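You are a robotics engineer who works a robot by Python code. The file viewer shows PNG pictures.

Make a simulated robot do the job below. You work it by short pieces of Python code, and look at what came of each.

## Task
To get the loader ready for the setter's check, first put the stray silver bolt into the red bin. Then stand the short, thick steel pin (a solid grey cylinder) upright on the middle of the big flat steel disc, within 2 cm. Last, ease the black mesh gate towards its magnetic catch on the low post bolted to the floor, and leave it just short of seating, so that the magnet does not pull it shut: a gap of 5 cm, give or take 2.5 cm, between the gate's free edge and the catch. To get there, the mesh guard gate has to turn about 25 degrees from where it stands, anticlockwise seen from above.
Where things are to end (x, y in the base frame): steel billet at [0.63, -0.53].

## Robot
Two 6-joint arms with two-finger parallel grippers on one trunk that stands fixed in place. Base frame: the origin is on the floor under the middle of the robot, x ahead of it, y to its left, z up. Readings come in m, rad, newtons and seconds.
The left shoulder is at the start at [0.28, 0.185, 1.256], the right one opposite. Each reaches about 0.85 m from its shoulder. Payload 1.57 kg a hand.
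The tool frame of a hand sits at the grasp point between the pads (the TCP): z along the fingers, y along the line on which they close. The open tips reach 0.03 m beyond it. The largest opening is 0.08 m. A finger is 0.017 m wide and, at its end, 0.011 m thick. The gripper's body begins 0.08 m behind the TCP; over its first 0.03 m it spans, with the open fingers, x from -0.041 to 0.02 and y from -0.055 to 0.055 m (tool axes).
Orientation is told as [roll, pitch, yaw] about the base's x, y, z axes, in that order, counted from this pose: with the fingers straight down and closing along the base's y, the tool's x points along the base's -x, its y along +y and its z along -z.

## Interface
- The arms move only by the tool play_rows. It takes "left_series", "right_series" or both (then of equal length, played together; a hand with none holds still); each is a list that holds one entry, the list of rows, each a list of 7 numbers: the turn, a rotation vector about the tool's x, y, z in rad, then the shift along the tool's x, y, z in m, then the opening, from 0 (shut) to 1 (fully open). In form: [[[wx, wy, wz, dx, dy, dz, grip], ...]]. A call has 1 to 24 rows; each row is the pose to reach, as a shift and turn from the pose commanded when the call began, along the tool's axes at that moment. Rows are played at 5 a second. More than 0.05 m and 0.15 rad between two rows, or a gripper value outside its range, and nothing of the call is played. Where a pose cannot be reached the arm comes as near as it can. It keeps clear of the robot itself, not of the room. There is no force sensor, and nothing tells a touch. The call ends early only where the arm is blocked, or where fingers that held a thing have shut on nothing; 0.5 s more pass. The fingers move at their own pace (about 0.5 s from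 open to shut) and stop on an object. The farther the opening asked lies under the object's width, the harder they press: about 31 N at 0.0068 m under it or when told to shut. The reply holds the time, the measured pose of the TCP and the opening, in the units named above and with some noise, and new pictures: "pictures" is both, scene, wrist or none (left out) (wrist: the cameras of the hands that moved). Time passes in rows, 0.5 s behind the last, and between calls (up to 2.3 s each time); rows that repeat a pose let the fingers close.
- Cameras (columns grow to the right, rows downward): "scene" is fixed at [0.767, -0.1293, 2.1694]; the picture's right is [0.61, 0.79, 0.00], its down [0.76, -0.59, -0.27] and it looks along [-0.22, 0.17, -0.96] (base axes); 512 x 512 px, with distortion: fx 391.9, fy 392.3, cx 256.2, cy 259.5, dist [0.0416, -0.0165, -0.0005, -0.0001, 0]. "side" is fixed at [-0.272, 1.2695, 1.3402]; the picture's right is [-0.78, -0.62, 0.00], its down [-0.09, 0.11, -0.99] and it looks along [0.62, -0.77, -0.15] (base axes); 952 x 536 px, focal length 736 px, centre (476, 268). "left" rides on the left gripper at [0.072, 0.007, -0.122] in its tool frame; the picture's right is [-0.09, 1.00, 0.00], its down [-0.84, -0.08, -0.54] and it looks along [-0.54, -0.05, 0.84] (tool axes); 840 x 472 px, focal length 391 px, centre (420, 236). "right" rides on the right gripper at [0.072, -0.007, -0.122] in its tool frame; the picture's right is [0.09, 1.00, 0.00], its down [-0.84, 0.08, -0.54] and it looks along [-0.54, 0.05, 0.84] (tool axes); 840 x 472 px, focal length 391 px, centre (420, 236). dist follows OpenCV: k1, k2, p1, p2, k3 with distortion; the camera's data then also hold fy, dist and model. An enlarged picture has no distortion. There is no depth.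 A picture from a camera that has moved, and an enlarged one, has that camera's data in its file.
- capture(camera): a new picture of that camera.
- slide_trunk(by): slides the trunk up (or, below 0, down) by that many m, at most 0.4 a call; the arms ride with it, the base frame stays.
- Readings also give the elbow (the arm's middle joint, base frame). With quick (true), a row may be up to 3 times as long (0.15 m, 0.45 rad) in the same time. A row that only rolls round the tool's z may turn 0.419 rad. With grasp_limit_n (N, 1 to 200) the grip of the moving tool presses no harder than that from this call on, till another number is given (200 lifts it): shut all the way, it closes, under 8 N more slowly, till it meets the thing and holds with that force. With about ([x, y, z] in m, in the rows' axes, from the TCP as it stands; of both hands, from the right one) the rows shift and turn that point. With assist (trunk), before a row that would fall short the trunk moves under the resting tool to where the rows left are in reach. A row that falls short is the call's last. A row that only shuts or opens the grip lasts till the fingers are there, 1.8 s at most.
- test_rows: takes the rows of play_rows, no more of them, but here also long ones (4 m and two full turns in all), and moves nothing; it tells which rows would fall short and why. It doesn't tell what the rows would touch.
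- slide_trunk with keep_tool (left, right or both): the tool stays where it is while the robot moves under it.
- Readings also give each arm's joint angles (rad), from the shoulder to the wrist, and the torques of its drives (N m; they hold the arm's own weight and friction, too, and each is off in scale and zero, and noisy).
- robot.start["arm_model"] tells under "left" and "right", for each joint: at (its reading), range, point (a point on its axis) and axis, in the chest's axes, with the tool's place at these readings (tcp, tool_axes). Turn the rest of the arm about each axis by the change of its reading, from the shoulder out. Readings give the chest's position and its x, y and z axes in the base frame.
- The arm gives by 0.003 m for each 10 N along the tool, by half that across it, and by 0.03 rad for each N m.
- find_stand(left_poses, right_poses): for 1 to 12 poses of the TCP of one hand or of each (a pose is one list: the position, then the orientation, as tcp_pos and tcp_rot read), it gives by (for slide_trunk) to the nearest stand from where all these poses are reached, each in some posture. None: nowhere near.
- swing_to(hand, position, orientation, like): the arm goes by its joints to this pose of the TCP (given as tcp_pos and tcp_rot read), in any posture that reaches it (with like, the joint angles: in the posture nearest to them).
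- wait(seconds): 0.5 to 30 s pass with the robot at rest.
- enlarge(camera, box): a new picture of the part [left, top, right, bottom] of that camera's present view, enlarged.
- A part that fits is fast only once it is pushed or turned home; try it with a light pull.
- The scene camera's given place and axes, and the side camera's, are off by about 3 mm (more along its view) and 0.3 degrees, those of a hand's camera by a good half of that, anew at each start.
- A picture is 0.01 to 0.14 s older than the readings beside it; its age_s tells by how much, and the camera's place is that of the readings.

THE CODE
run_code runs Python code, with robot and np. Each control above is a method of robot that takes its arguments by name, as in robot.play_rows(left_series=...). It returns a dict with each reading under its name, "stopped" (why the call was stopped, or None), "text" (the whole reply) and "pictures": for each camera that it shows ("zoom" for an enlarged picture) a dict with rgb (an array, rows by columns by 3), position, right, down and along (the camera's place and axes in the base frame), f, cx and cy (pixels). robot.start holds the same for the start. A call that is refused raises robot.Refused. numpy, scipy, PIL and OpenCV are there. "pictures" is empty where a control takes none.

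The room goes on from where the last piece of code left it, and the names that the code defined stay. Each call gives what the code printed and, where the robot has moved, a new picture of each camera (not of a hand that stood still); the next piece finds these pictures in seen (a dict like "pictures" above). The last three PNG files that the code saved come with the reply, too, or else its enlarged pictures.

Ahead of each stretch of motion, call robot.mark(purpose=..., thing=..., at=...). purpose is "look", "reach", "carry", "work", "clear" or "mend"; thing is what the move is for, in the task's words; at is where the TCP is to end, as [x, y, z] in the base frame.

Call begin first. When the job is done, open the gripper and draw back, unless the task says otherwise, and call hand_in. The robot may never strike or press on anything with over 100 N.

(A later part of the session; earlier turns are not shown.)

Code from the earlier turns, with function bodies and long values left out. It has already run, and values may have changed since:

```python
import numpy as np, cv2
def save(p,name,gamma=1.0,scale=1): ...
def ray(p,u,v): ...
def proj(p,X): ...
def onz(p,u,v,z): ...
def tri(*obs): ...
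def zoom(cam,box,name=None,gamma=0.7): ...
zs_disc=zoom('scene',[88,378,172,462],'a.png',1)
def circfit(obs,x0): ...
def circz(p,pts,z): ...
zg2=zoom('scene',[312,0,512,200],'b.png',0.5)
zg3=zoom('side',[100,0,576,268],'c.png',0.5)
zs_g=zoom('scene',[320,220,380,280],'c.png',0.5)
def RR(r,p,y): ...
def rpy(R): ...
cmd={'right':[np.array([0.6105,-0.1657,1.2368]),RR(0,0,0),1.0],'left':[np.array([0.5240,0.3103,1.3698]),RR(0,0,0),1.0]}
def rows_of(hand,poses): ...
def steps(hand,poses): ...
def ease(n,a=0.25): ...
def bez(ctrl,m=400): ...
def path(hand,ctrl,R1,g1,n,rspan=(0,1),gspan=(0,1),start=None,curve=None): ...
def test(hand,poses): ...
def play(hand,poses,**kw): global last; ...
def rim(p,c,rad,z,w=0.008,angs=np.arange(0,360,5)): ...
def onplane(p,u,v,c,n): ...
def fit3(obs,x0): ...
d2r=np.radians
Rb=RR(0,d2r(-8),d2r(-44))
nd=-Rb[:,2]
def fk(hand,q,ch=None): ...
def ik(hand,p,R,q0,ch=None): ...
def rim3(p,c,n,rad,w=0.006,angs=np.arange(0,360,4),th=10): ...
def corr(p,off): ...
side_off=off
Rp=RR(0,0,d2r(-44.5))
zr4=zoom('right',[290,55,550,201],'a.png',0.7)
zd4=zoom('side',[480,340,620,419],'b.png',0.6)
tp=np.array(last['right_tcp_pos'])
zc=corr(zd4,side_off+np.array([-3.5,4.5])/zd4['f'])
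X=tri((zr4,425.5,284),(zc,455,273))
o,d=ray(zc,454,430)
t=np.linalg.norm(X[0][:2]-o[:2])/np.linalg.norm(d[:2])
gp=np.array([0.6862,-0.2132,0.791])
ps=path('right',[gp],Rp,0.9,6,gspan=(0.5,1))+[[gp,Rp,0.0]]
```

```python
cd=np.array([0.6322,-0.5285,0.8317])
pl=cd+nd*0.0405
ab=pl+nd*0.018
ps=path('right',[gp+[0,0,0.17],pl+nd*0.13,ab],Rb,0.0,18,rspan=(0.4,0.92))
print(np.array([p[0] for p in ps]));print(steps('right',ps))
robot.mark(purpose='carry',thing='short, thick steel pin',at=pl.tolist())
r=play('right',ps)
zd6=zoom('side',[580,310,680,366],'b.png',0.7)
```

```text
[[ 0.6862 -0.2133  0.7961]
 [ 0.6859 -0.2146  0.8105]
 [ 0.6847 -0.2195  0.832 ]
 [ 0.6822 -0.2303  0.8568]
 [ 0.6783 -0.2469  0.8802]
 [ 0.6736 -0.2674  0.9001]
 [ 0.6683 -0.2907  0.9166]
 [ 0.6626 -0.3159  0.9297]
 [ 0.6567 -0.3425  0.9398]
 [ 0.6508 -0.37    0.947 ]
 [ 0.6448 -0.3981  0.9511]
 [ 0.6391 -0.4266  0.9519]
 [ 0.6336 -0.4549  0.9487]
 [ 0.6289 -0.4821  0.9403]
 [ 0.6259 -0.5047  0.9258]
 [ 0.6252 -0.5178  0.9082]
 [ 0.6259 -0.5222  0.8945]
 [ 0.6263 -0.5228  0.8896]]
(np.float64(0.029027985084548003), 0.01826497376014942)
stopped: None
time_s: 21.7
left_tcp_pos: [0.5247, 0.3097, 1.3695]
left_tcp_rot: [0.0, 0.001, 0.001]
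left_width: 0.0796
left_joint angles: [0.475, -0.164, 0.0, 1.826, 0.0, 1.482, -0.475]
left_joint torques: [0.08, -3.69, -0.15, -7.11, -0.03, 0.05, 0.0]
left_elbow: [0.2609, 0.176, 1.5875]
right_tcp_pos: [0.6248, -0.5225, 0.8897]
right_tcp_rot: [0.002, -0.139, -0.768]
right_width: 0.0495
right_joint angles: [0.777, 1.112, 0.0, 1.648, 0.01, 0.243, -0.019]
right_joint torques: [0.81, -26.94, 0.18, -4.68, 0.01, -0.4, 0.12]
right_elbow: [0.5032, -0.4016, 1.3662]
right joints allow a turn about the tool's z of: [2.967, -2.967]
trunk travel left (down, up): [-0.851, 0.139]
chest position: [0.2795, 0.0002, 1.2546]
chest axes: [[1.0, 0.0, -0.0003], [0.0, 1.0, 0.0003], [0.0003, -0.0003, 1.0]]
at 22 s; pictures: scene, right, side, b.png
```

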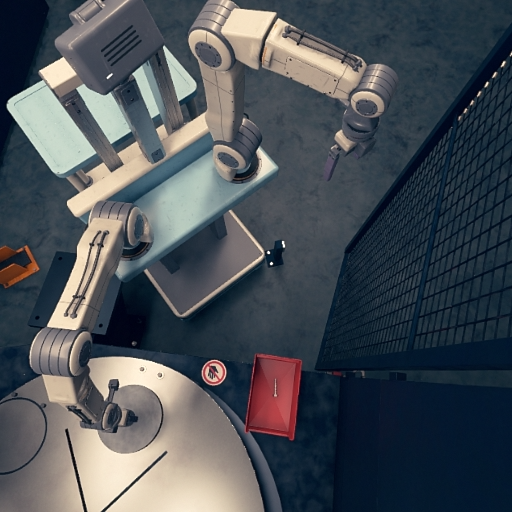

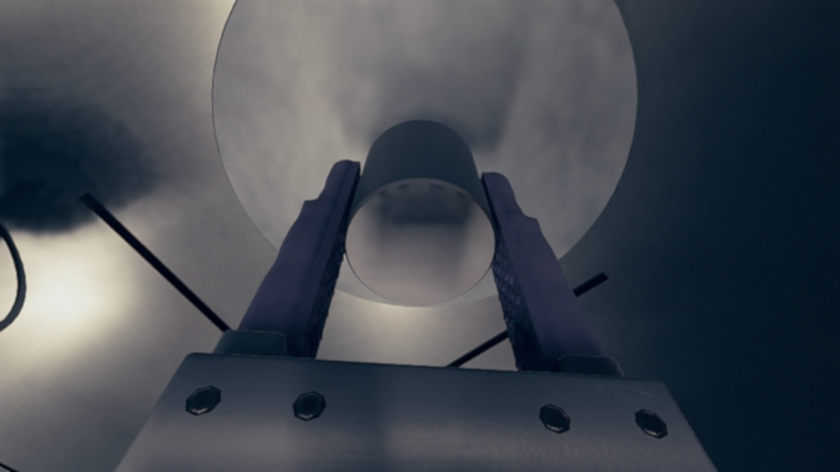

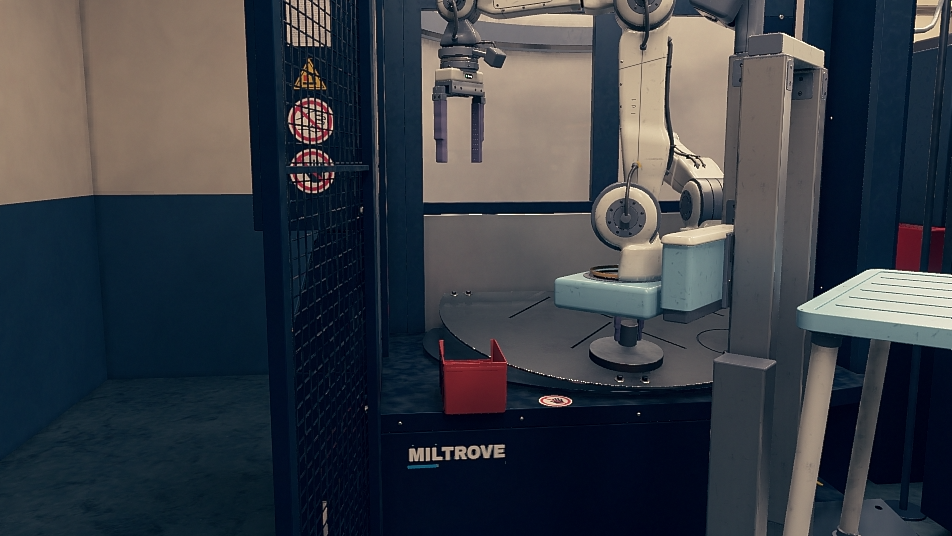

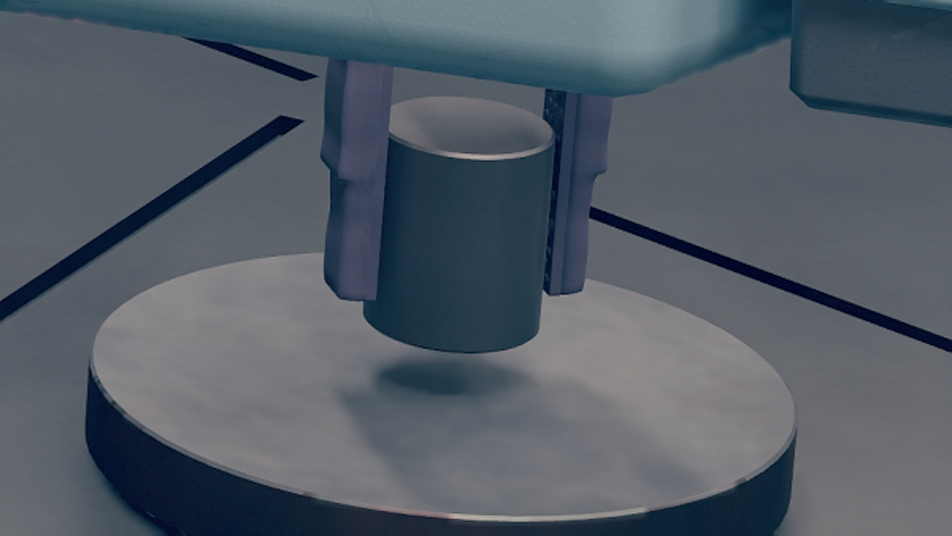

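```python
dn=ab+Rb@[-0.001,0.0005,0.0188]
ps=path('right',[dn],Rb,0.0,5)+[[dn,Rb,1.0]]
r=play('right',ps)
zd7=zoom('side',[580,310,680,366],'b.png',0.7)
```

```text
stopped: None
time_s: 23.3
left_tcp_pos: [0.5244, 0.31, 1.3694]
left_tcp_rot: [0.0, 0.001, 0.001]
left_width: 0.0796
left_joint angles: [0.475, -0.164, 0.0, 1.826, 0.0, 1.48, -0.475]
left_joint torques: [0.02, -3.71, -0.22, -7.27, -0.03, 0.12, 0.0]
left_elbow: [0.2609, 0.176, 1.5875]
right_tcp_pos: [0.6302, -0.5254, 0.871]
right_tcp_rot: [0.002, -0.139, -0.769]
right_width: 0.0796
right_joint angles: [0.773, 1.166, 0.0, 1.599, 0.007, 0.237, -0.014]
right_joint torques: [0.85, -21.25, 0.22, -2.83, 0.11, -0.1, 0.04]
right_elbow: [0.5036, -0.4065, 1.3545]
right joints allow a turn about the tool's z of: [2.967, -2.967]
trunk travel left (down, up): [-0.851, 0.139]
chest position: [0.2792, 0.0005, 1.2547]
chest axes: [[1.0, 0.0, -0.0001], [0.0, 1.0, 0.0], [0.0001, 0.0, 1.0]]
at 23 s; pictures: scene, right, side, b.png
```

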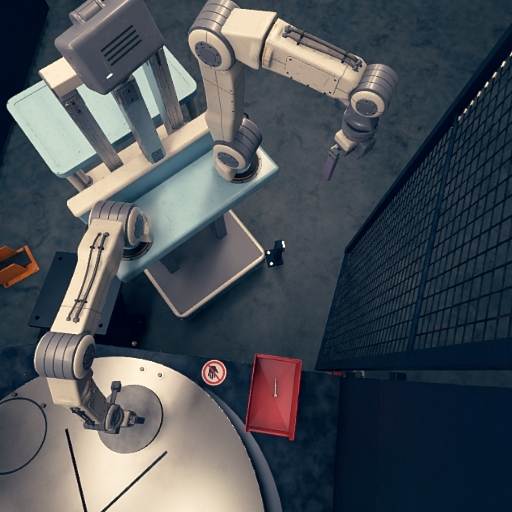

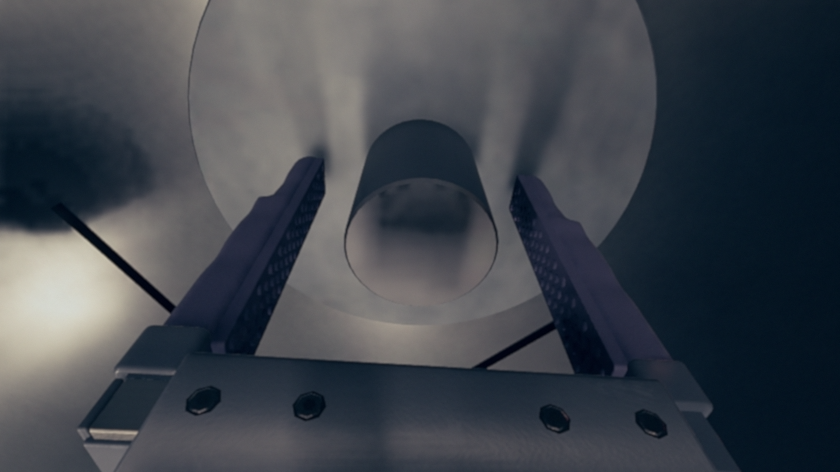

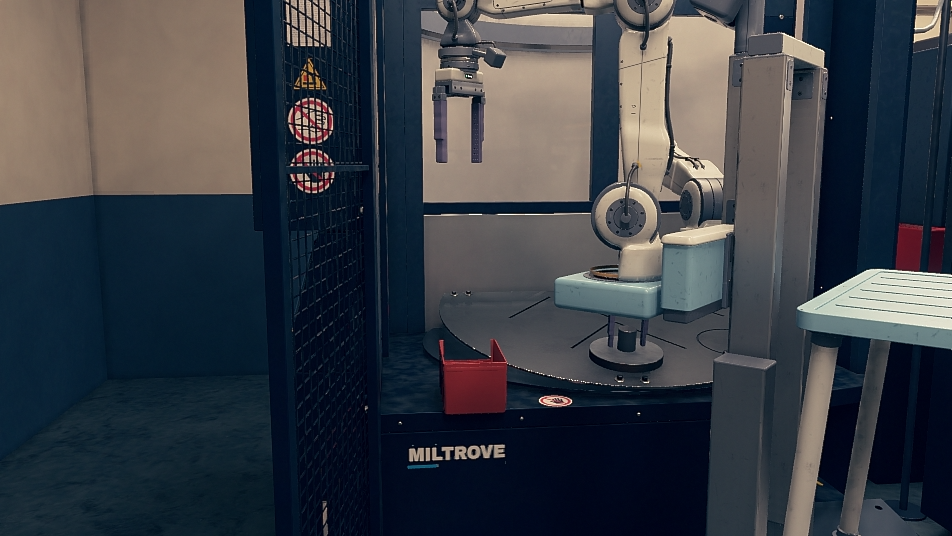

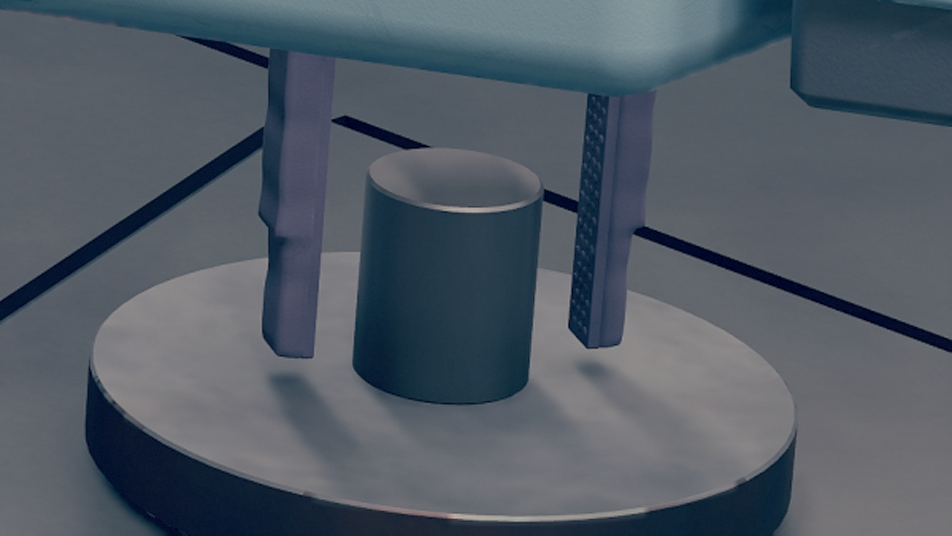

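```python
up=dn+nd*0.17
robot.mark(purpose='clear',thing='short, thick steel pin',at=up.tolist())
r=play('right',path('right',[up],Rb,1.0,7))
zd8=zoom('side',[230,120,410,221],'a.png',0.5)
zs8=zoom('scene',[425,80,505,160],'b.png',0.45)
zs9=zoom('scene',[375,325,435,385],'c.png',0.45)
```

```text
stopped: None
time_s: 25.1
left_tcp_pos: [0.5243, 0.31, 1.3695]
left_tcp_rot: [0.0, 0.001, 0.001]
left_width: 0.0796
left_joint angles: [0.475, -0.164, 0.0, 1.826, 0.0, 1.482, -0.475]
left_joint torques: [0.24, -3.97, -0.14, -7.18, 0.03, 0.05, -0.03]
left_elbow: [0.2609, 0.176, 1.5875]
right_tcp_pos: [0.6134, -0.5087, 1.0394]
right_tcp_rot: [0.002, -0.139, -0.769]
right_width: 0.0796
right_joint angles: [0.773, 0.705, 0.0, 1.84, 0.003, 0.457, -0.009]
right_joint torques: [0.72, -19.27, 0.24, -3.88, 0.06, 0.02, 0.09]
right_elbow: [0.4529, -0.3502, 1.4846]
right joints allow a turn about the tool's z of: [2.967, -2.967]
trunk travel left (down, up): [-0.851, 0.139]
chest position: [0.2792, 0.0005, 1.2546]
chest axes: [[1.0, 0.0, -0.0001], [0.0, 1.0, 0.0], [0.0001, 0.0, 1.0]]
at 25 s; pictures: scene, right, side, a.png, b.png, c.png
```

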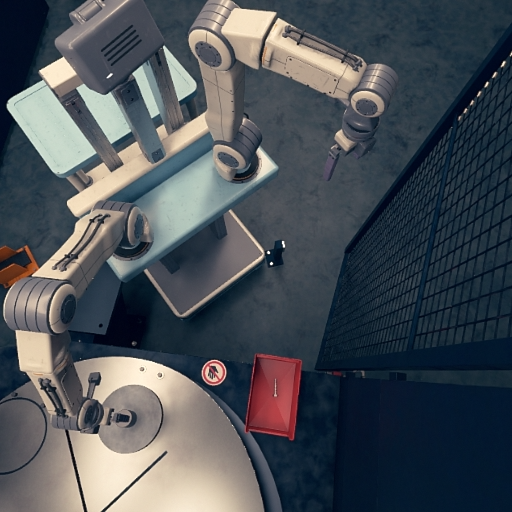

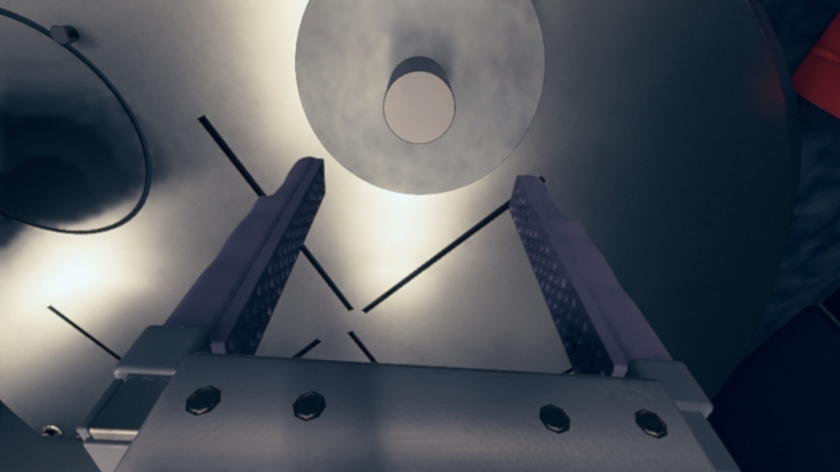

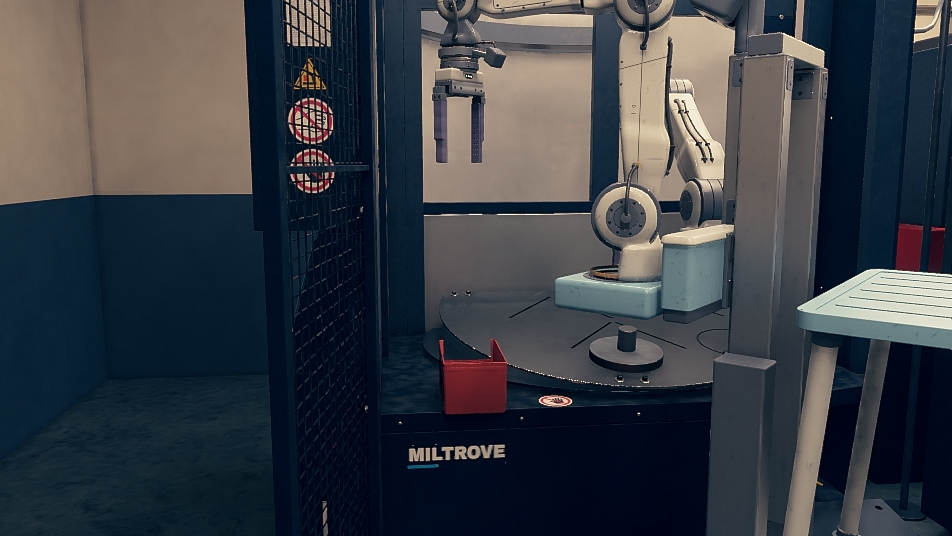

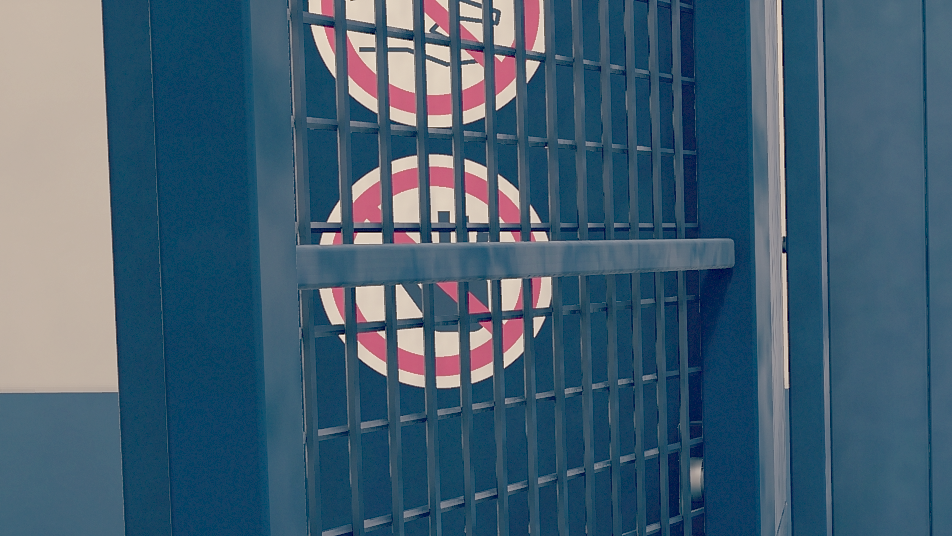

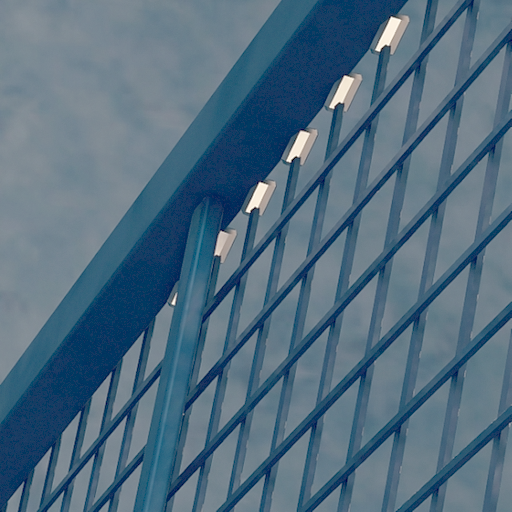

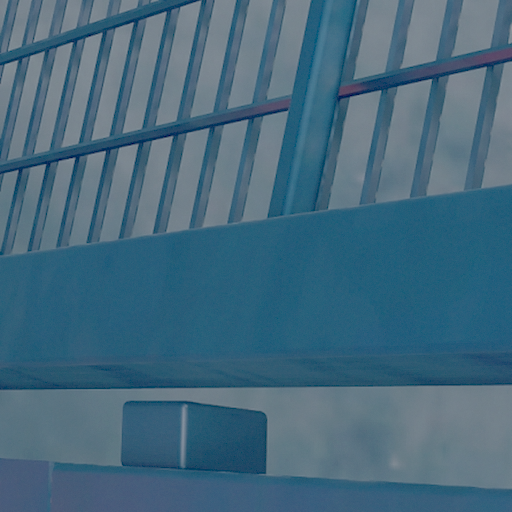

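```python
za=zoom('scene',[462,55,512,105],'a.png',0.55)
zb=zoom('side',[190,0,370,101],'b.png',0.45)
zc_=zoom('side',[120,200,480,402],'c.png',0.45)
```

```text
at 25 s; pictures: a.png, b.png, c.png
```

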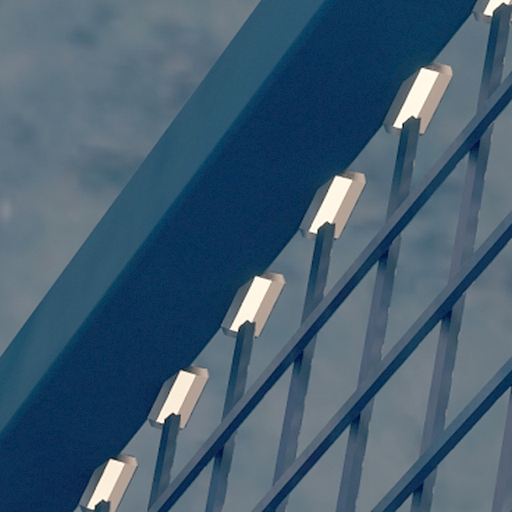

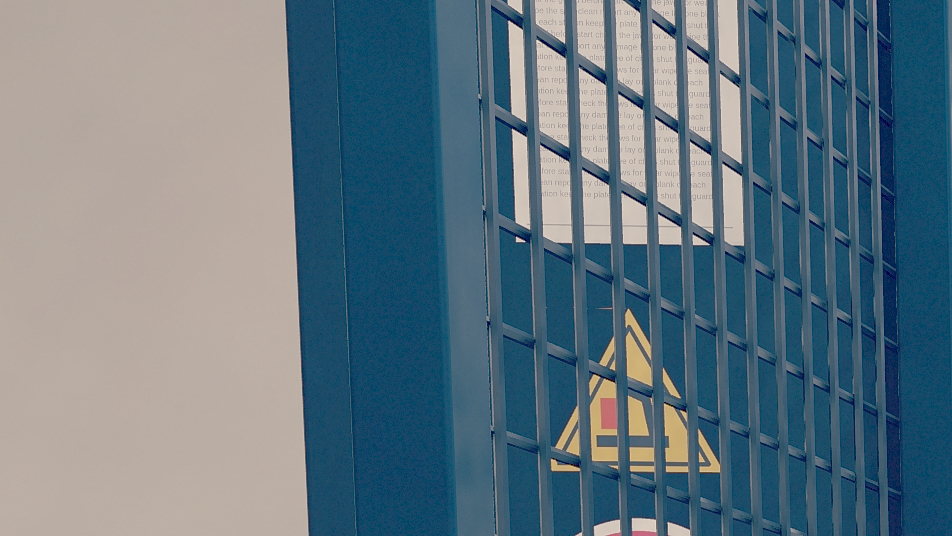

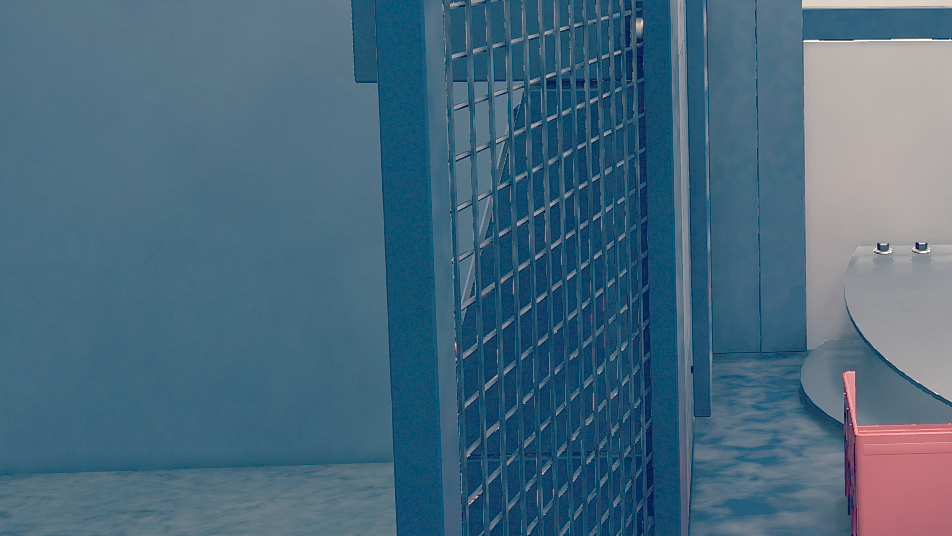

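```python
def vint(*obs):
    A=np.zeros((2,2));b=np.zeros(2)
    for p,u,v in obs:
        o,d=ray(p,u,v);d=d[:2]/np.linalg.norm(d[:2]);M=np.eye(2)-np.outer(d,d);A+=M;b+=M@o[:2]
    return np.linalg.solve(A,b)
def zat(p,u,v,xy):
    o,d=ray(p,u,v);return o[2]+d[2]*np.linalg.norm(xy-o[:2])/np.linalg.norm(d[:2])
lt=np.array(last['left_tcp_pos']);Rl=RR(0,0,0)
print('left tips predicted',proj(zg3,[lt+Rl@[0,0.0455,0.03],lt+Rl@[0,-0.0455,0.03]]),'seen (684,325),(754,325)')
c8=corr(zd8,side_off)
on=vint((c8,259,268),(zs8,140,193));inn=vint((c8,297,268),(zs8,160,214))
hi=vint((c8,755,268),(zs9,256,220.5));ho=vint((c8,783,268),(zs9,256,356.5))
print(on,inn,hi,ho,np.linalg.norm(on-inn),np.linalg.norm(hi-ho),np.linalg.norm(on-ho),np.degrees(np.arctan2(*(on-ho)[::-1])))
print('rail z',zat(c8,298,246,inn),zat(c8,298,290,inn))
t0=(on-ho)/np.linalg.norm(on-ho);n0=np.array([t0[1],-t0[0]])
def along(p,u,v,base,dirn):
    o,d=ray(p,u,v);return np.linalg.solve(np.c_[dirn,-d[:2]],o[:2]-base)[0]
print('thick',along(c8,158,268,on,n0),along(zs9,256,387,ho,n0))
# scene camera check against known things
print('disc',proj(zs_disc,cd))
zs10=zoom('scene',[88,378,172,462],'a.png',1)
print(proj(zs10,cd+nd*0.06))
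print('left tip in scene',proj(zg2,[lt+Rl@[0,-0.0455,0.03]]))
zs11=zoom('scene',[310,150,352,192],'b.png',0.7)
print(proj(zs11,[lt+Rl@[sx*0.0085,sy,0.03] for sx in(-1,1) for sy in (-0.04,-0.051)]))
```

```text
left tips predicted [[688.2361 320.844 ]
 [757.6768 320.7985]] seen (684,325),(754,325)
[0.5518 0.6584] [0.5702 0.6329] [0.9202 0.1377] [0.9363 0.1063] 0.0314403472654409 0.03535883646350927 0.6728013743915263 124.85433188450607
rail z 1.3348582254306676 1.323508322757259
thick 0.026035206240788672 0.02158293925868598
disc [[255.5819 241.0677]]
[[222.1171 236.2969]]
left tip in scene [[ 38.7591 453.4509]]
[[250.3117 360.7516]
 [206.4211 392.7238]
 [192.4864 297.112 ]
 [148.6563 328.8282]]
at 25 s; pictures: a.png, b.png
```

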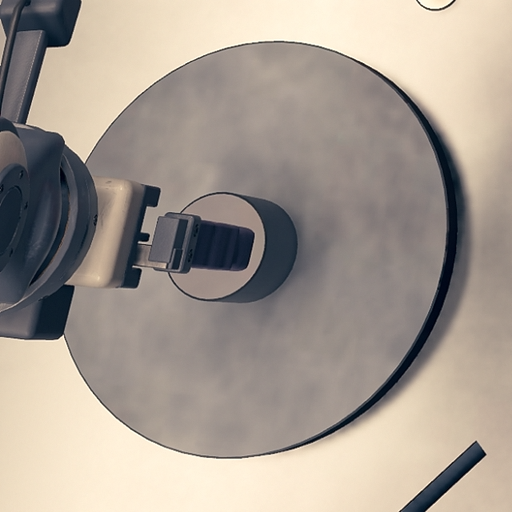

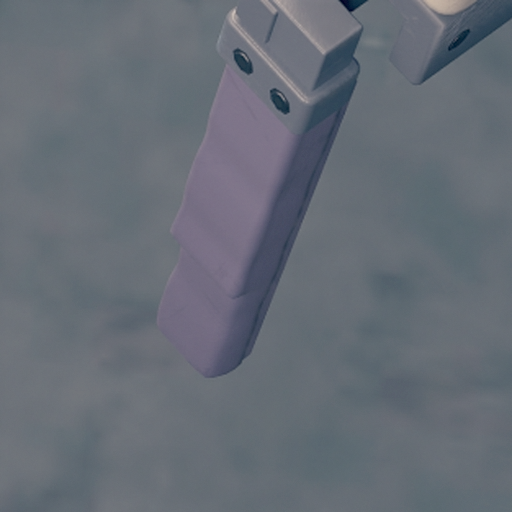

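```python
a0=np.arctan2(t0[1],t0[0]);TH=0.028
H=ho+n0*TH/2;S0=on-0.0155*t0+n0*TH/2;Lr=np.linalg.norm(S0-H);print(H,S0,Lr)
def S(a): return H+Lr*np.array([np.cos(a),np.sin(a)])
def gate_dist(P,a):
    t=np.array([np.cos(a),np.sin(a)]);n=np.array([t[1],-t[0]]);Q=np.atleast_2d(P)[:,:2]-S(a);u=Q@t;v=Q@n
    def box(cu,hu,hv): return np.hypot(np.maximum(np.abs(u-cu)-hu,0),np.maximum(np.abs(v)-hv,0))
    return np.minimum(box(0,0.0155,0.015),box(-0.33,0.33,0.005))
def hand_pts(p,R,g):
    w=g*0.04;F=[[x,s*(w+y),z] for x in(-0.0085,0.0085) for s in(-1,1) for y in(0,0.013) for z in np.linspace(-0.08,0.03,23)]
    B=[[x,y,z] for x in(-0.041,0.02) for y in np.linspace(-0.055,0.055,12) for z in(-0.08,-0.11,-0.15)]+[[x,y,z] for x in(0.05,0.1) for y in(-0.02,0.035) for z in(-0.11,-0.16)]
    return p+np.array(F)@R.T,p+np.array(B)@R.T
def report(ps,angs,q):
    for (p,R,g),a in zip(ps,angs):
        q,e=ik('left',p,R,q);F,B=hand_pts(p,R,g);J=fk('left',q)[2]
        A=np.vstack([np.linspace(J[i],J[j],12) for i,j in((1,3),(3,4),(4,5),(5,6))])
        print(np.round(p,3),np.round(q[[0,1,3,4,5,6]],2),'e%.4f fing %.3f body %.3f arm %.3f'%(e,gate_dist(F,a).min(),gate_dist(B,a).min(),gate_dist(A,a).min()))
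    return q
ZG=1.17
Rg=RR(0,d2r(-60),d2r(-29.6));ug=np.array([np.cos(d2r(-29.6)),np.sin(d2r(-29.6))]);vg=np.array([-ug[1],ug[0]])
def G(a): return np.r_[S(a)-0.008*ug,ZG]
Rpre=RR(0,d2r(-60),d2r(-22))
pre=np.r_[S0-0.082*ug-0.010*vg,ZG+0.01]
psA=path('left',[[0.50,0.42,1.32],[0.40,0.665,1.19],pre],Rpre,1.0,16,rspan=(0.0,0.92))
q=report(psA,[a0]*16,last['left_joint angles']);print(steps('left',psA))
psB=path('left',[G(a0)],Rg,1.0,5,start=psA[-1]);q=report(psB,[a0]*5,q)
an=a0+np.linspace(0,d2r(25.5),7);print()
q=report([[G(a),Rg,0.55] for a in an],an,q);print()
q=report([[G(an[-1])-np.r_[ug,0]*d+np.r_[vg,0]*0.1*d,Rg,1] for d in(0.04,0.08,0.12)],[an[-1]]*3,q)
```

```text
[0.9478 0.1143] [0.5722 0.6537] 0.6573013743915262
[0.523 0.316 1.367] [ 0.5  -0.17  1.84  0.01  1.46 -0.51] e0.0000 fing 0.191 body 0.164 arm 0.230
[0.519 0.333 1.359] [ 0.59 -0.18  1.88  0.05  1.4  -0.62] e0.0000 fing 0.183 body 0.160 arm 0.229
[0.512 0.358 1.348] [ 0.73 -0.18  1.92  0.11  1.32 -0.8 ] e0.0000 fing 0.172 body 0.155 arm 0.228
[0.504 0.386 1.333] [ 0.88 -0.16  1.96  0.21  1.24 -1.01] e0.0000 fing 0.160 body 0.150 arm 0.227
[0.495 0.416 1.319] [ 1.03 -0.11  1.98  0.32  1.19 -1.24] e0.0000 fing 0.147 body 0.144 arm 0.225
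[0.487 0.445 1.304] [ 1.16 -0.04  1.98  0.43  1.17 -1.46] e0.0000 fing 0.135 body 0.139 arm 0.222
[0.479 0.475 1.289] [ 1.27  0.06  1.96  0.53  1.17 -1.66] e0.0000 fing 0.122 body 0.128 arm 0.211
[0.471 0.504 1.274] [ 1.36  0.17  1.91  0.62  1.19 -1.83] e0.0000 fing 0.104 body 0.116 arm 0.206
[0.464 0.534 1.259] [ 1.44  0.29  1.84  0.69  1.23 -1.97] e0.0000 fing 0.086 body 0.108 arm 0.201
[0.459 0.564 1.243] [ 1.49  0.42  1.74  0.75  1.29 -2.08] e0.0000 fing 0.072 body 0.104 arm 0.201
[0.456 0.594 1.228] [ 1.53  0.56  1.62  0.81  1.37 -2.16] e0.0000 fing 0.057 body 0.108 arm 0.205
[0.456 0.624 1.212] [ 1.55  0.71  1.46  0.86  1.45 -2.21] e0.0000 fing 0.051 body 0.118 arm 0.211
[0.461 0.653 1.197] [ 1.56  0.86  1.28  0.91  1.54 -2.22] e0.0000 fing 0.052 body 0.128 arm 0.216
[0.474 0.674 1.186] [ 1.55  0.97  1.11  0.95  1.59 -2.19] e0.0000 fing 0.054 body 0.126 arm 0.212
[0.49  0.684 1.181] [ 1.52  1.02  1.04  0.96  1.59 -2.15] e0.0000 fing 0.053 body 0.115 arm 0.201
[0.496 0.685 1.18 ] [ 1.51  1.03  1.02  0.96  1.58 -2.14] e0.0000 fing 0.047 body 0.110 arm 0.196
(np.float64(0.034009975567378864), 0.09208312242903016)
[0.505 0.682 1.179] [ 1.49  1.03  1.02  0.96  1.58 -2.14] e0.0000 fing 0.041 body 0.100 arm 0.186
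[0.522 0.675 1.176] [ 1.46  1.04  1.02  0.96  1.58 -2.14] e0.0000 fing 0.025 body 0.082 arm 0.168
[0.539 0.668 1.174] [ 1.42  1.05  1.    0.97  1.58 -2.14] e0.0000 fing 0.017 body 0.064 arm 0.150
[0.556 0.661 1.171] [ 1.39  1.06  0.99  0.97  1.58 -2.13] e0.0000 fing 0.019 body 0.046 arm 0.132
[0.565 0.658 1.17 ] [ 1.37  1.07  0.98  0.97  1.58 -2.13] e0.0000 fing 0.020 body 0.036 arm 0.122

[0.565 0.658 1.17 ] [ 1.37  1.07  0.98  0.97  1.58 -2.13] e0.0000 fing 0.002 body 0.036 arm 0.122
[0.526 0.628 1.17 ] [ 1.43  0.94  1.24  0.94  1.54 -2.28] e0.0000 fing 0.002 body 0.037 arm 0.123
[0.49  0.596 1.17 ] [ 1.49  0.84  1.46  0.9   1.51 -2.4 ] e0.0000 fing 0.003 body 0.038 arm 0.123
[0.455 0.561 1.17 ] [ 1.56  0.75  1.65  0.87  1.49 -2.5 ] e0.0000 fing 0.004 body 0.039 arm 0.124
[0.424 0.524 1.17 ] [ 1.63  0.67  1.82  0.82  1.46 -2.6 ] e0.0000 fing 0.005 body 0.039 arm 0.125
[0.395 0.485 1.17 ] [ 1.71  0.59  1.98  0.77  1.43 -2.69] e0.0000 fing 0.006 body 0.040 arm 0.126
[0.37  0.443 1.17 ] [ 1.79  0.52  2.13  0.71  1.4  -2.78] e0.0000 fing 0.007 body 0.041 arm 0.127

[0.337 0.467 1.17 ] [ 1.86  0.58  2.    0.65  1.48 -2.76] e0.0000 fing 0.021 body 0.081 arm 0.144
[0.304 0.49  1.17 ] [ 1.92  0.65  1.87  0.6   1.56 -2.75] e0.0000 fing 0.046 body 0.121 arm 0.156
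[0.271 0.513 1.17 ] [ 1.95  0.72  1.7   0.55  1.64 -2.72] e0.0044 fing 0.083 body 0.161 arm 0.164
at 25 s; pictures: none, as the robot has not moved
```

```python
t=robot.test_rows(left_series=[rows_of('left',psA+[psB[-1]]+[[G(a),Rg,0.5] for a in an[1:]]+[[G(an[-1])-np.r_[ug,0]*0.07+np.r_[vg,0]*0.008,Rg,1]])]);print(t['text'])
if 'every row is in reach' in t['text']:
    robot.mark(purpose='reach',thing='black mesh gate',at=G(a0).tolist())
    r=play('left',psA)
    pl1=robot.capture(camera='left')['pictures']['left'];save(pl1,'a.png',0.55,1.5)
    zd9=zoom('side',[130,170,380,311],'b.png',0.5)
```

```text
every row is in reach
stopped: None
time_s: 28.8
left_tcp_pos: [0.4949, 0.685, 1.1816]
left_tcp_rot: [-0.006, -1.044, -0.383]
left_width: 0.0796
left_joint angles: [1.51, 1.025, 0.0, 1.016, 0.958, 1.59, -2.133]
left_joint torques: [-0.22, -14.5, -0.11, -6.04, 1.14, 0.46, 0.0]
left_elbow: [0.2951, 0.4822, 1.397]
right_tcp_pos: [0.6136, -0.5087, 1.0395]
right_tcp_rot: [0.002, -0.138, -0.769]
right_width: 0.0796
right_joint angles: [0.773, 0.705, 0.0, 1.84, 0.005, 0.459, -0.01]
right_joint torques: [0.82, -19.02, 0.16, -3.61, 0.01, -0.13, 0.15]
right_elbow: [0.4529, -0.3502, 1.4846]
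left joints allow a turn about the tool's z of: [0.873, -5.061]
trunk travel left (down, up): [-0.851, 0.139]
chest position: [0.2792, 0.0006, 1.2546]
chest axes: [[1.0, 0.0001, -0.0001], [-0.0001, 1.0, 0.0], [0.0001, 0.0, 1.0]]
at 29 s; pictures: scene, left, side, a.png, b.png
```

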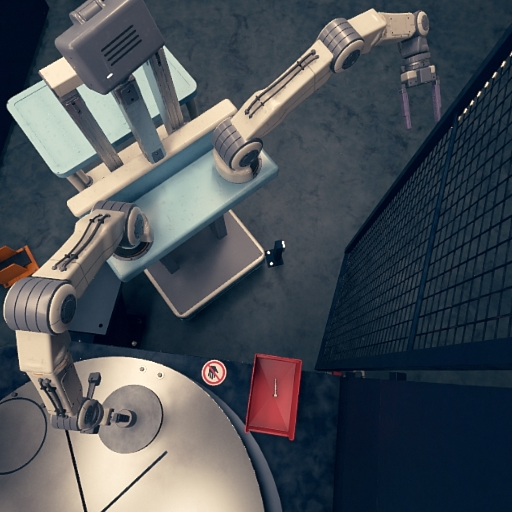

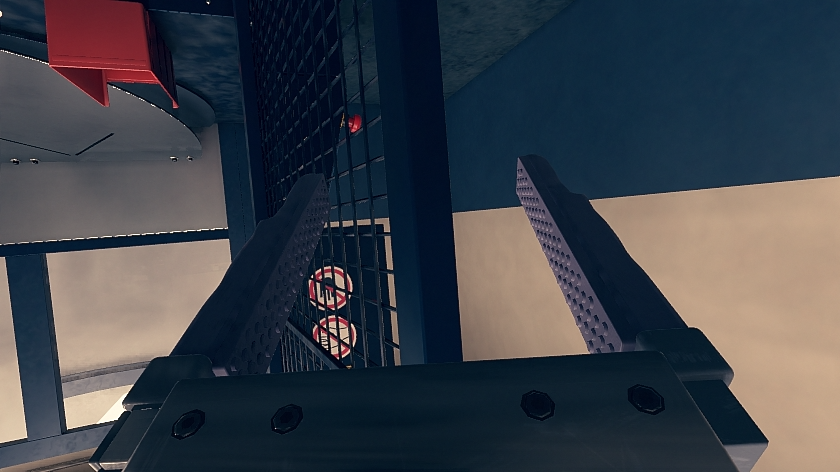

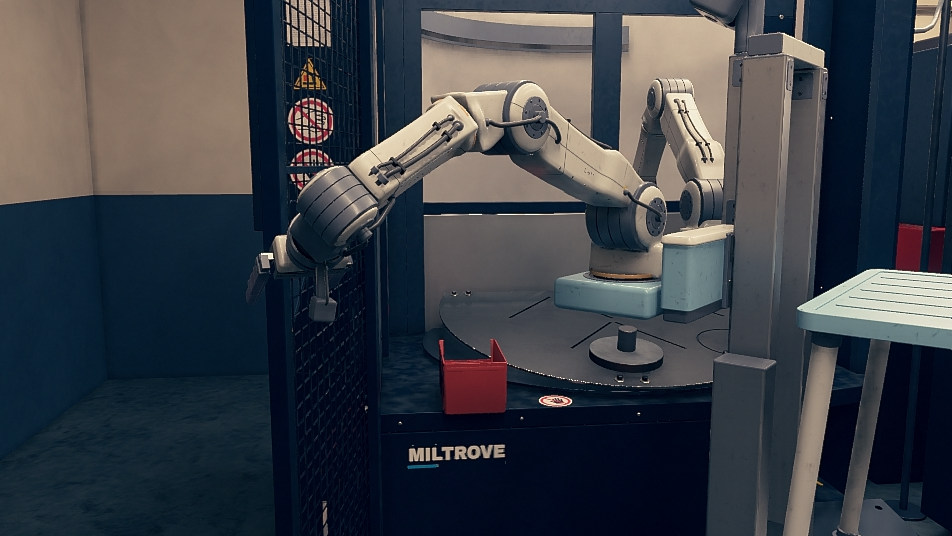

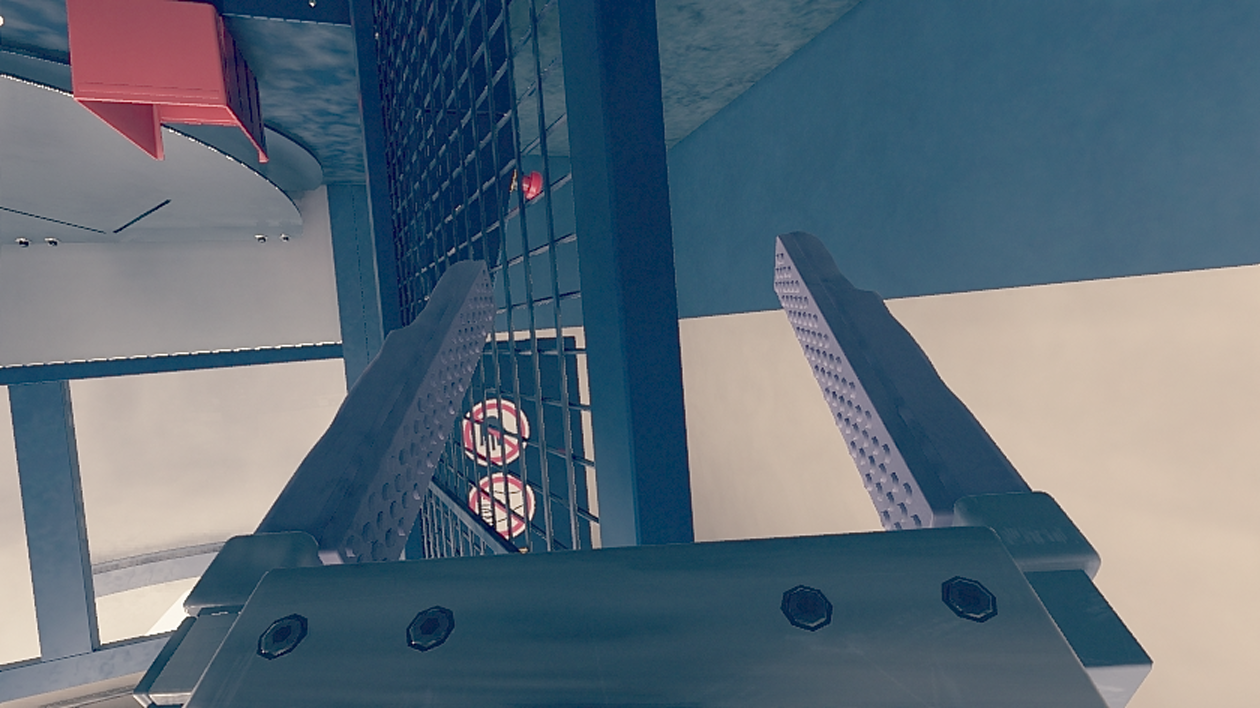

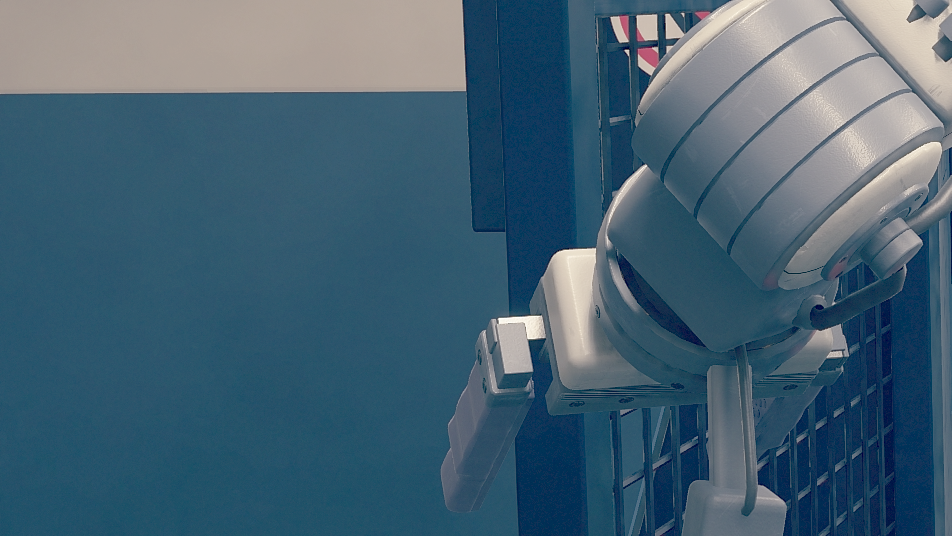

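```python
print(vint((pl1,578/1.5,260/1.5),(zs8,160,214)),inn)
print(vint((pl1,617/1.5,260/1.5),(zs8,140,193)),on)
print('thick',along(pl1,674/1.5,260/1.5,on,n0))
print(proj(pl1,[[*inn,1.15],[*on,1.15],[*(on+n0*TH),1.15]])*1.5)
print(np.array(last['left_tcp_pos'])-cmd['left'][0])
```

```text
[0.5709 0.6303] [0.5702 0.6329]
[0.5525 0.6561] [0.5518 0.6584]
thick 0.021752807692803564
[[582.4196 253.654 ]
 [620.6205 240.1407]
 [686.6103 240.8586]]
[-0.0011 -0.0005  0.0016]
at 29 s; pictures: none, as the robot has not moved
```

```python
TH=0.025;on2=np.array([0.5522,0.6570])
H=ho+n0*TH/2;S0=on2-0.0155*t0+n0*TH/2;Lr=np.linalg.norm(S0-H);a0=np.arctan2(*(S0-H)[::-1])
catch=np.array([0.3515,0.3773])
def gap(a): n=np.array([np.sin(a),-np.cos(a)]);return (H-catch)@n-TH/2
for d in (0,24,25,25.5,26,30): print(d,gap(a0+d2r(d)))
psB=path('left',[G(a0)],Rg,0.85,6,gspan=(0.7,1))+[[G(a0),Rg,0.0]]
robot.mark(purpose='reach',thing='black mesh gate',at=G(a0).tolist())
r=play('left',psB,grasp_limit_n=14)
z=zoom('scene',[395,70,485,160],'a.png',0.5)
```

```text
0 0.3246170595239143
24 0.06896173402308416
25 0.05767738130406505
25.5 0.05202697357890326
26 0.04637165187487681
30 0.0010039193829746718
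stopped: None
time_s: 32.2
left_tcp_pos: [0.5654, 0.6548, 1.1702]
left_tcp_rot: [-0.003, -1.045, -0.519]
left_width: 0.0376
left_joint angles: [1.368, 1.059, 0.0, 0.986, 0.963, 1.581, -2.133]
left_joint torques: [1.15, -14.28, -0.12, -7.03, 0.77, 0.25, 0.02]
left_elbow: [0.3401, 0.4842, 1.3861]
right_tcp_pos: [0.6136, -0.509, 1.0395]
right_tcp_rot: [0.002, -0.138, -0.769]
right_width: 0.0796
right_joint angles: [0.771, 0.705, 0.0, 1.84, 0.005, 0.459, -0.009]
right_joint torques: [0.79, -18.7, 0.18, -3.66, 0.04, -0.11, 0.1]
right_elbow: [0.4529, -0.3502, 1.4846]
left joints allow a turn about the tool's z of: [0.873, -5.061]
trunk travel left (down, up): [-0.851, 0.139]
chest position: [0.2793, 0.0004, 1.2546]
chest axes: [[1.0, -0.0002, -0.0001], [0.0002, 1.0, 0.0001], [0.0001, -0.0001, 1.0]]
at 32 s; pictures: scene, left, side, a.png
```

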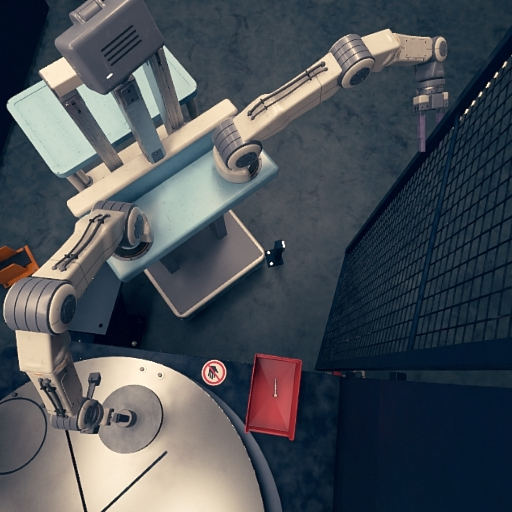

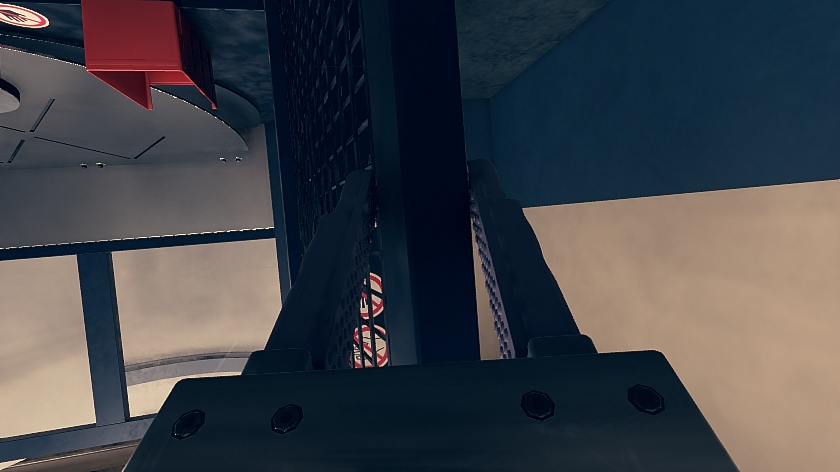

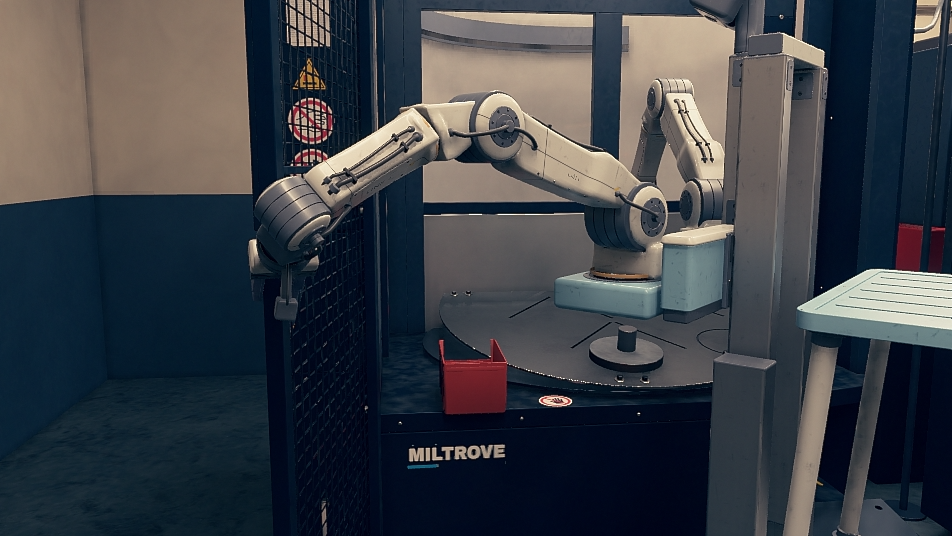

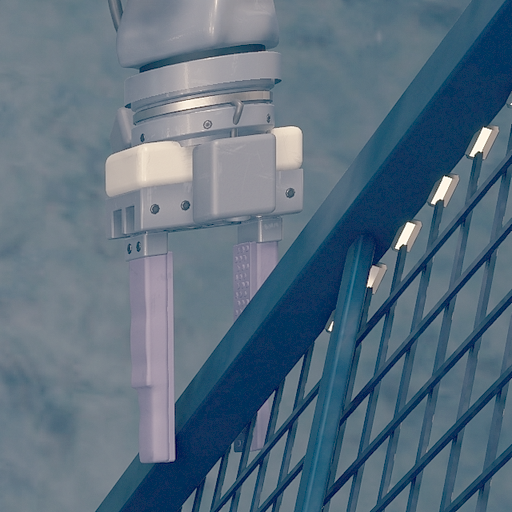

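```python
ps=[[G(a0+d2r(22)*s),Rg,0.0] for s in ease(22)]
robot.mark(purpose='work',thing='black mesh gate',at=G(a0+d2r(25.5)).tolist())
r=play('left',ps)
zs12=zoom('scene',[258,222,318,282],'a.png',0.55)
```

```text
stopped: None
time_s: 37.1
left_tcp_pos: [0.3858, 0.4774, 1.1703]
left_tcp_rot: [-0.001, -1.05, -0.514]
left_width: 0.0275
left_joint angles: [1.731, 0.578, 0.0, 2.009, 0.752, 1.433, -2.714]
left_joint torques: [-1.81, -9.87, -0.06, -0.57, 0.63, 1.84, -0.05]
left_elbow: [0.2452, 0.3902, 1.5131]
right_tcp_pos: [0.6128, -0.5084, 1.0395]
right_tcp_rot: [0.002, -0.139, -0.769]
right_width: 0.0796
right_joint angles: [0.773, 0.703, 0.0, 1.84, 0.005, 0.459, -0.009]
right_joint torques: [0.82, -18.46, 0.17, -3.77, 0.06, -0.08, 0.09]
right_elbow: [0.4529, -0.3502, 1.4846]
left joints allow a turn about the tool's z of: [0.175, -5.585]
trunk travel left (down, up): [-0.851, 0.139]
chest position: [0.2788, 0.0009, 1.2547]
chest axes: [[1.0, 0.0001, 0.0003], [-0.0001, 1.0, -0.0003], [-0.0003, 0.0003, 1.0]]
at 37 s; pictures: scene, left, side, a.png
```

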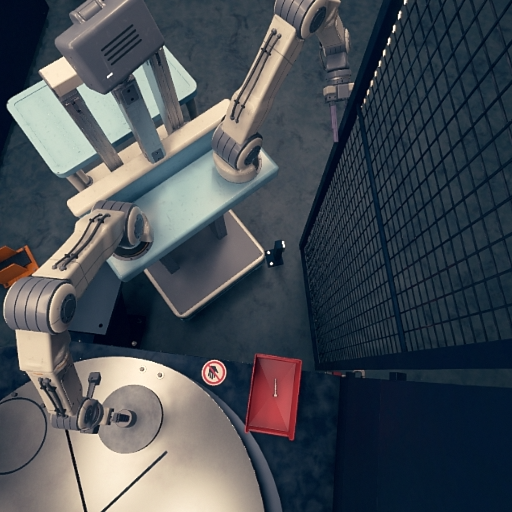

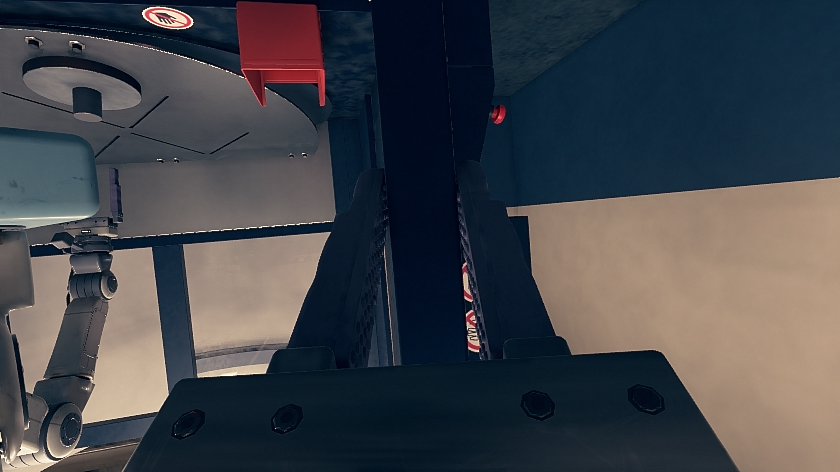

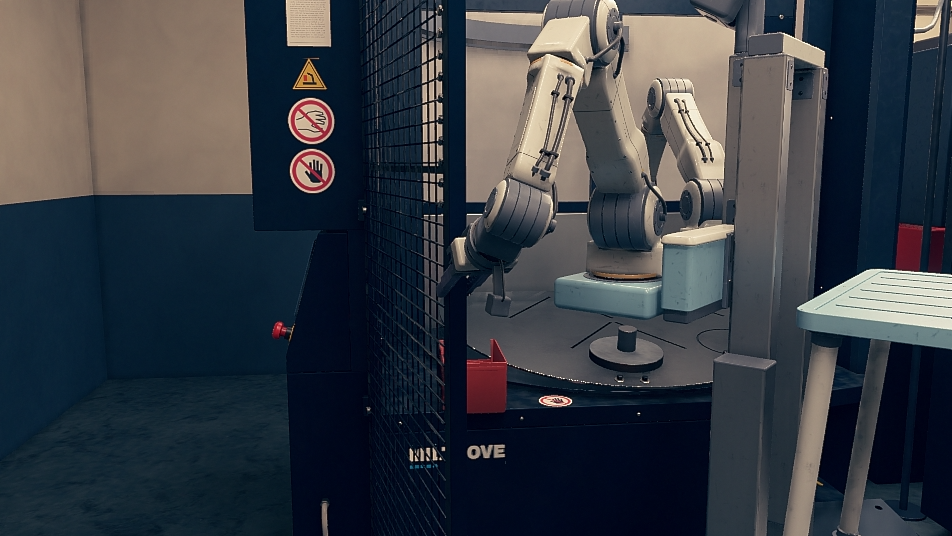

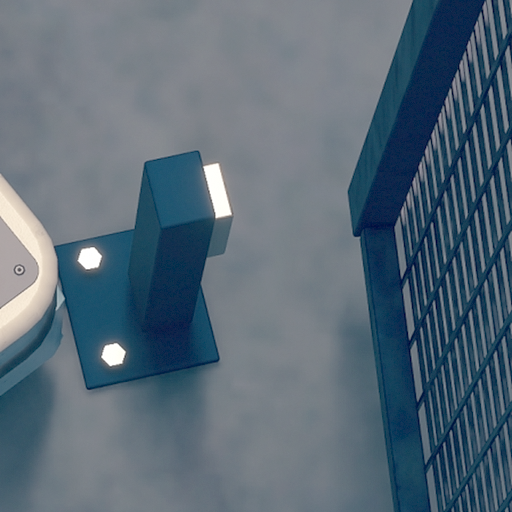

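```python
zb=0.104
c_out=onz(zs12,347.5,191,zb)[:2];c_in=onz(zs12,353,235,zb)[:2]
print(c_out,c_in,'start',onz(zs_g,216,241,zb),onz(zs_g,205,283,zb))
r1=onz(zs12,360,238,zb)[:2];r2=onz(zs12,394,510,zb)[:2];print('rail dir',np.degrees(np.arctan2(*(r1-r2)[::-1])))
a=a0+d2r(22);t=np.array([np.cos(a),np.sin(a)]);n=np.array([t[1],-t[0]])
print('pred',S(a)+0.0155*t-n*TH/2, 'gap',((c_out+c_in)/2-catch)@n,'pred gap',gap(a))
zs13=zoom('scene',[300,335,360,395],'a.png',0.45)
zs14=zoom('scene',[290,70,380,160],'b.png',0.5)
zd13=zoom('side',[330,170,530,283],'c.png',0.45)
```

```text
[0.3764 0.4694] [0.4017 0.4532] start [0.5499 0.6579 0.104 ] [0.567  0.6336 0.104 ]
rail dir 147.40895928139682
pred [0.3773 0.4697] gap 0.09085808960963754 pred gap 0.09145256759660261
at 37 s; pictures: a.png, b.png, c.png
```

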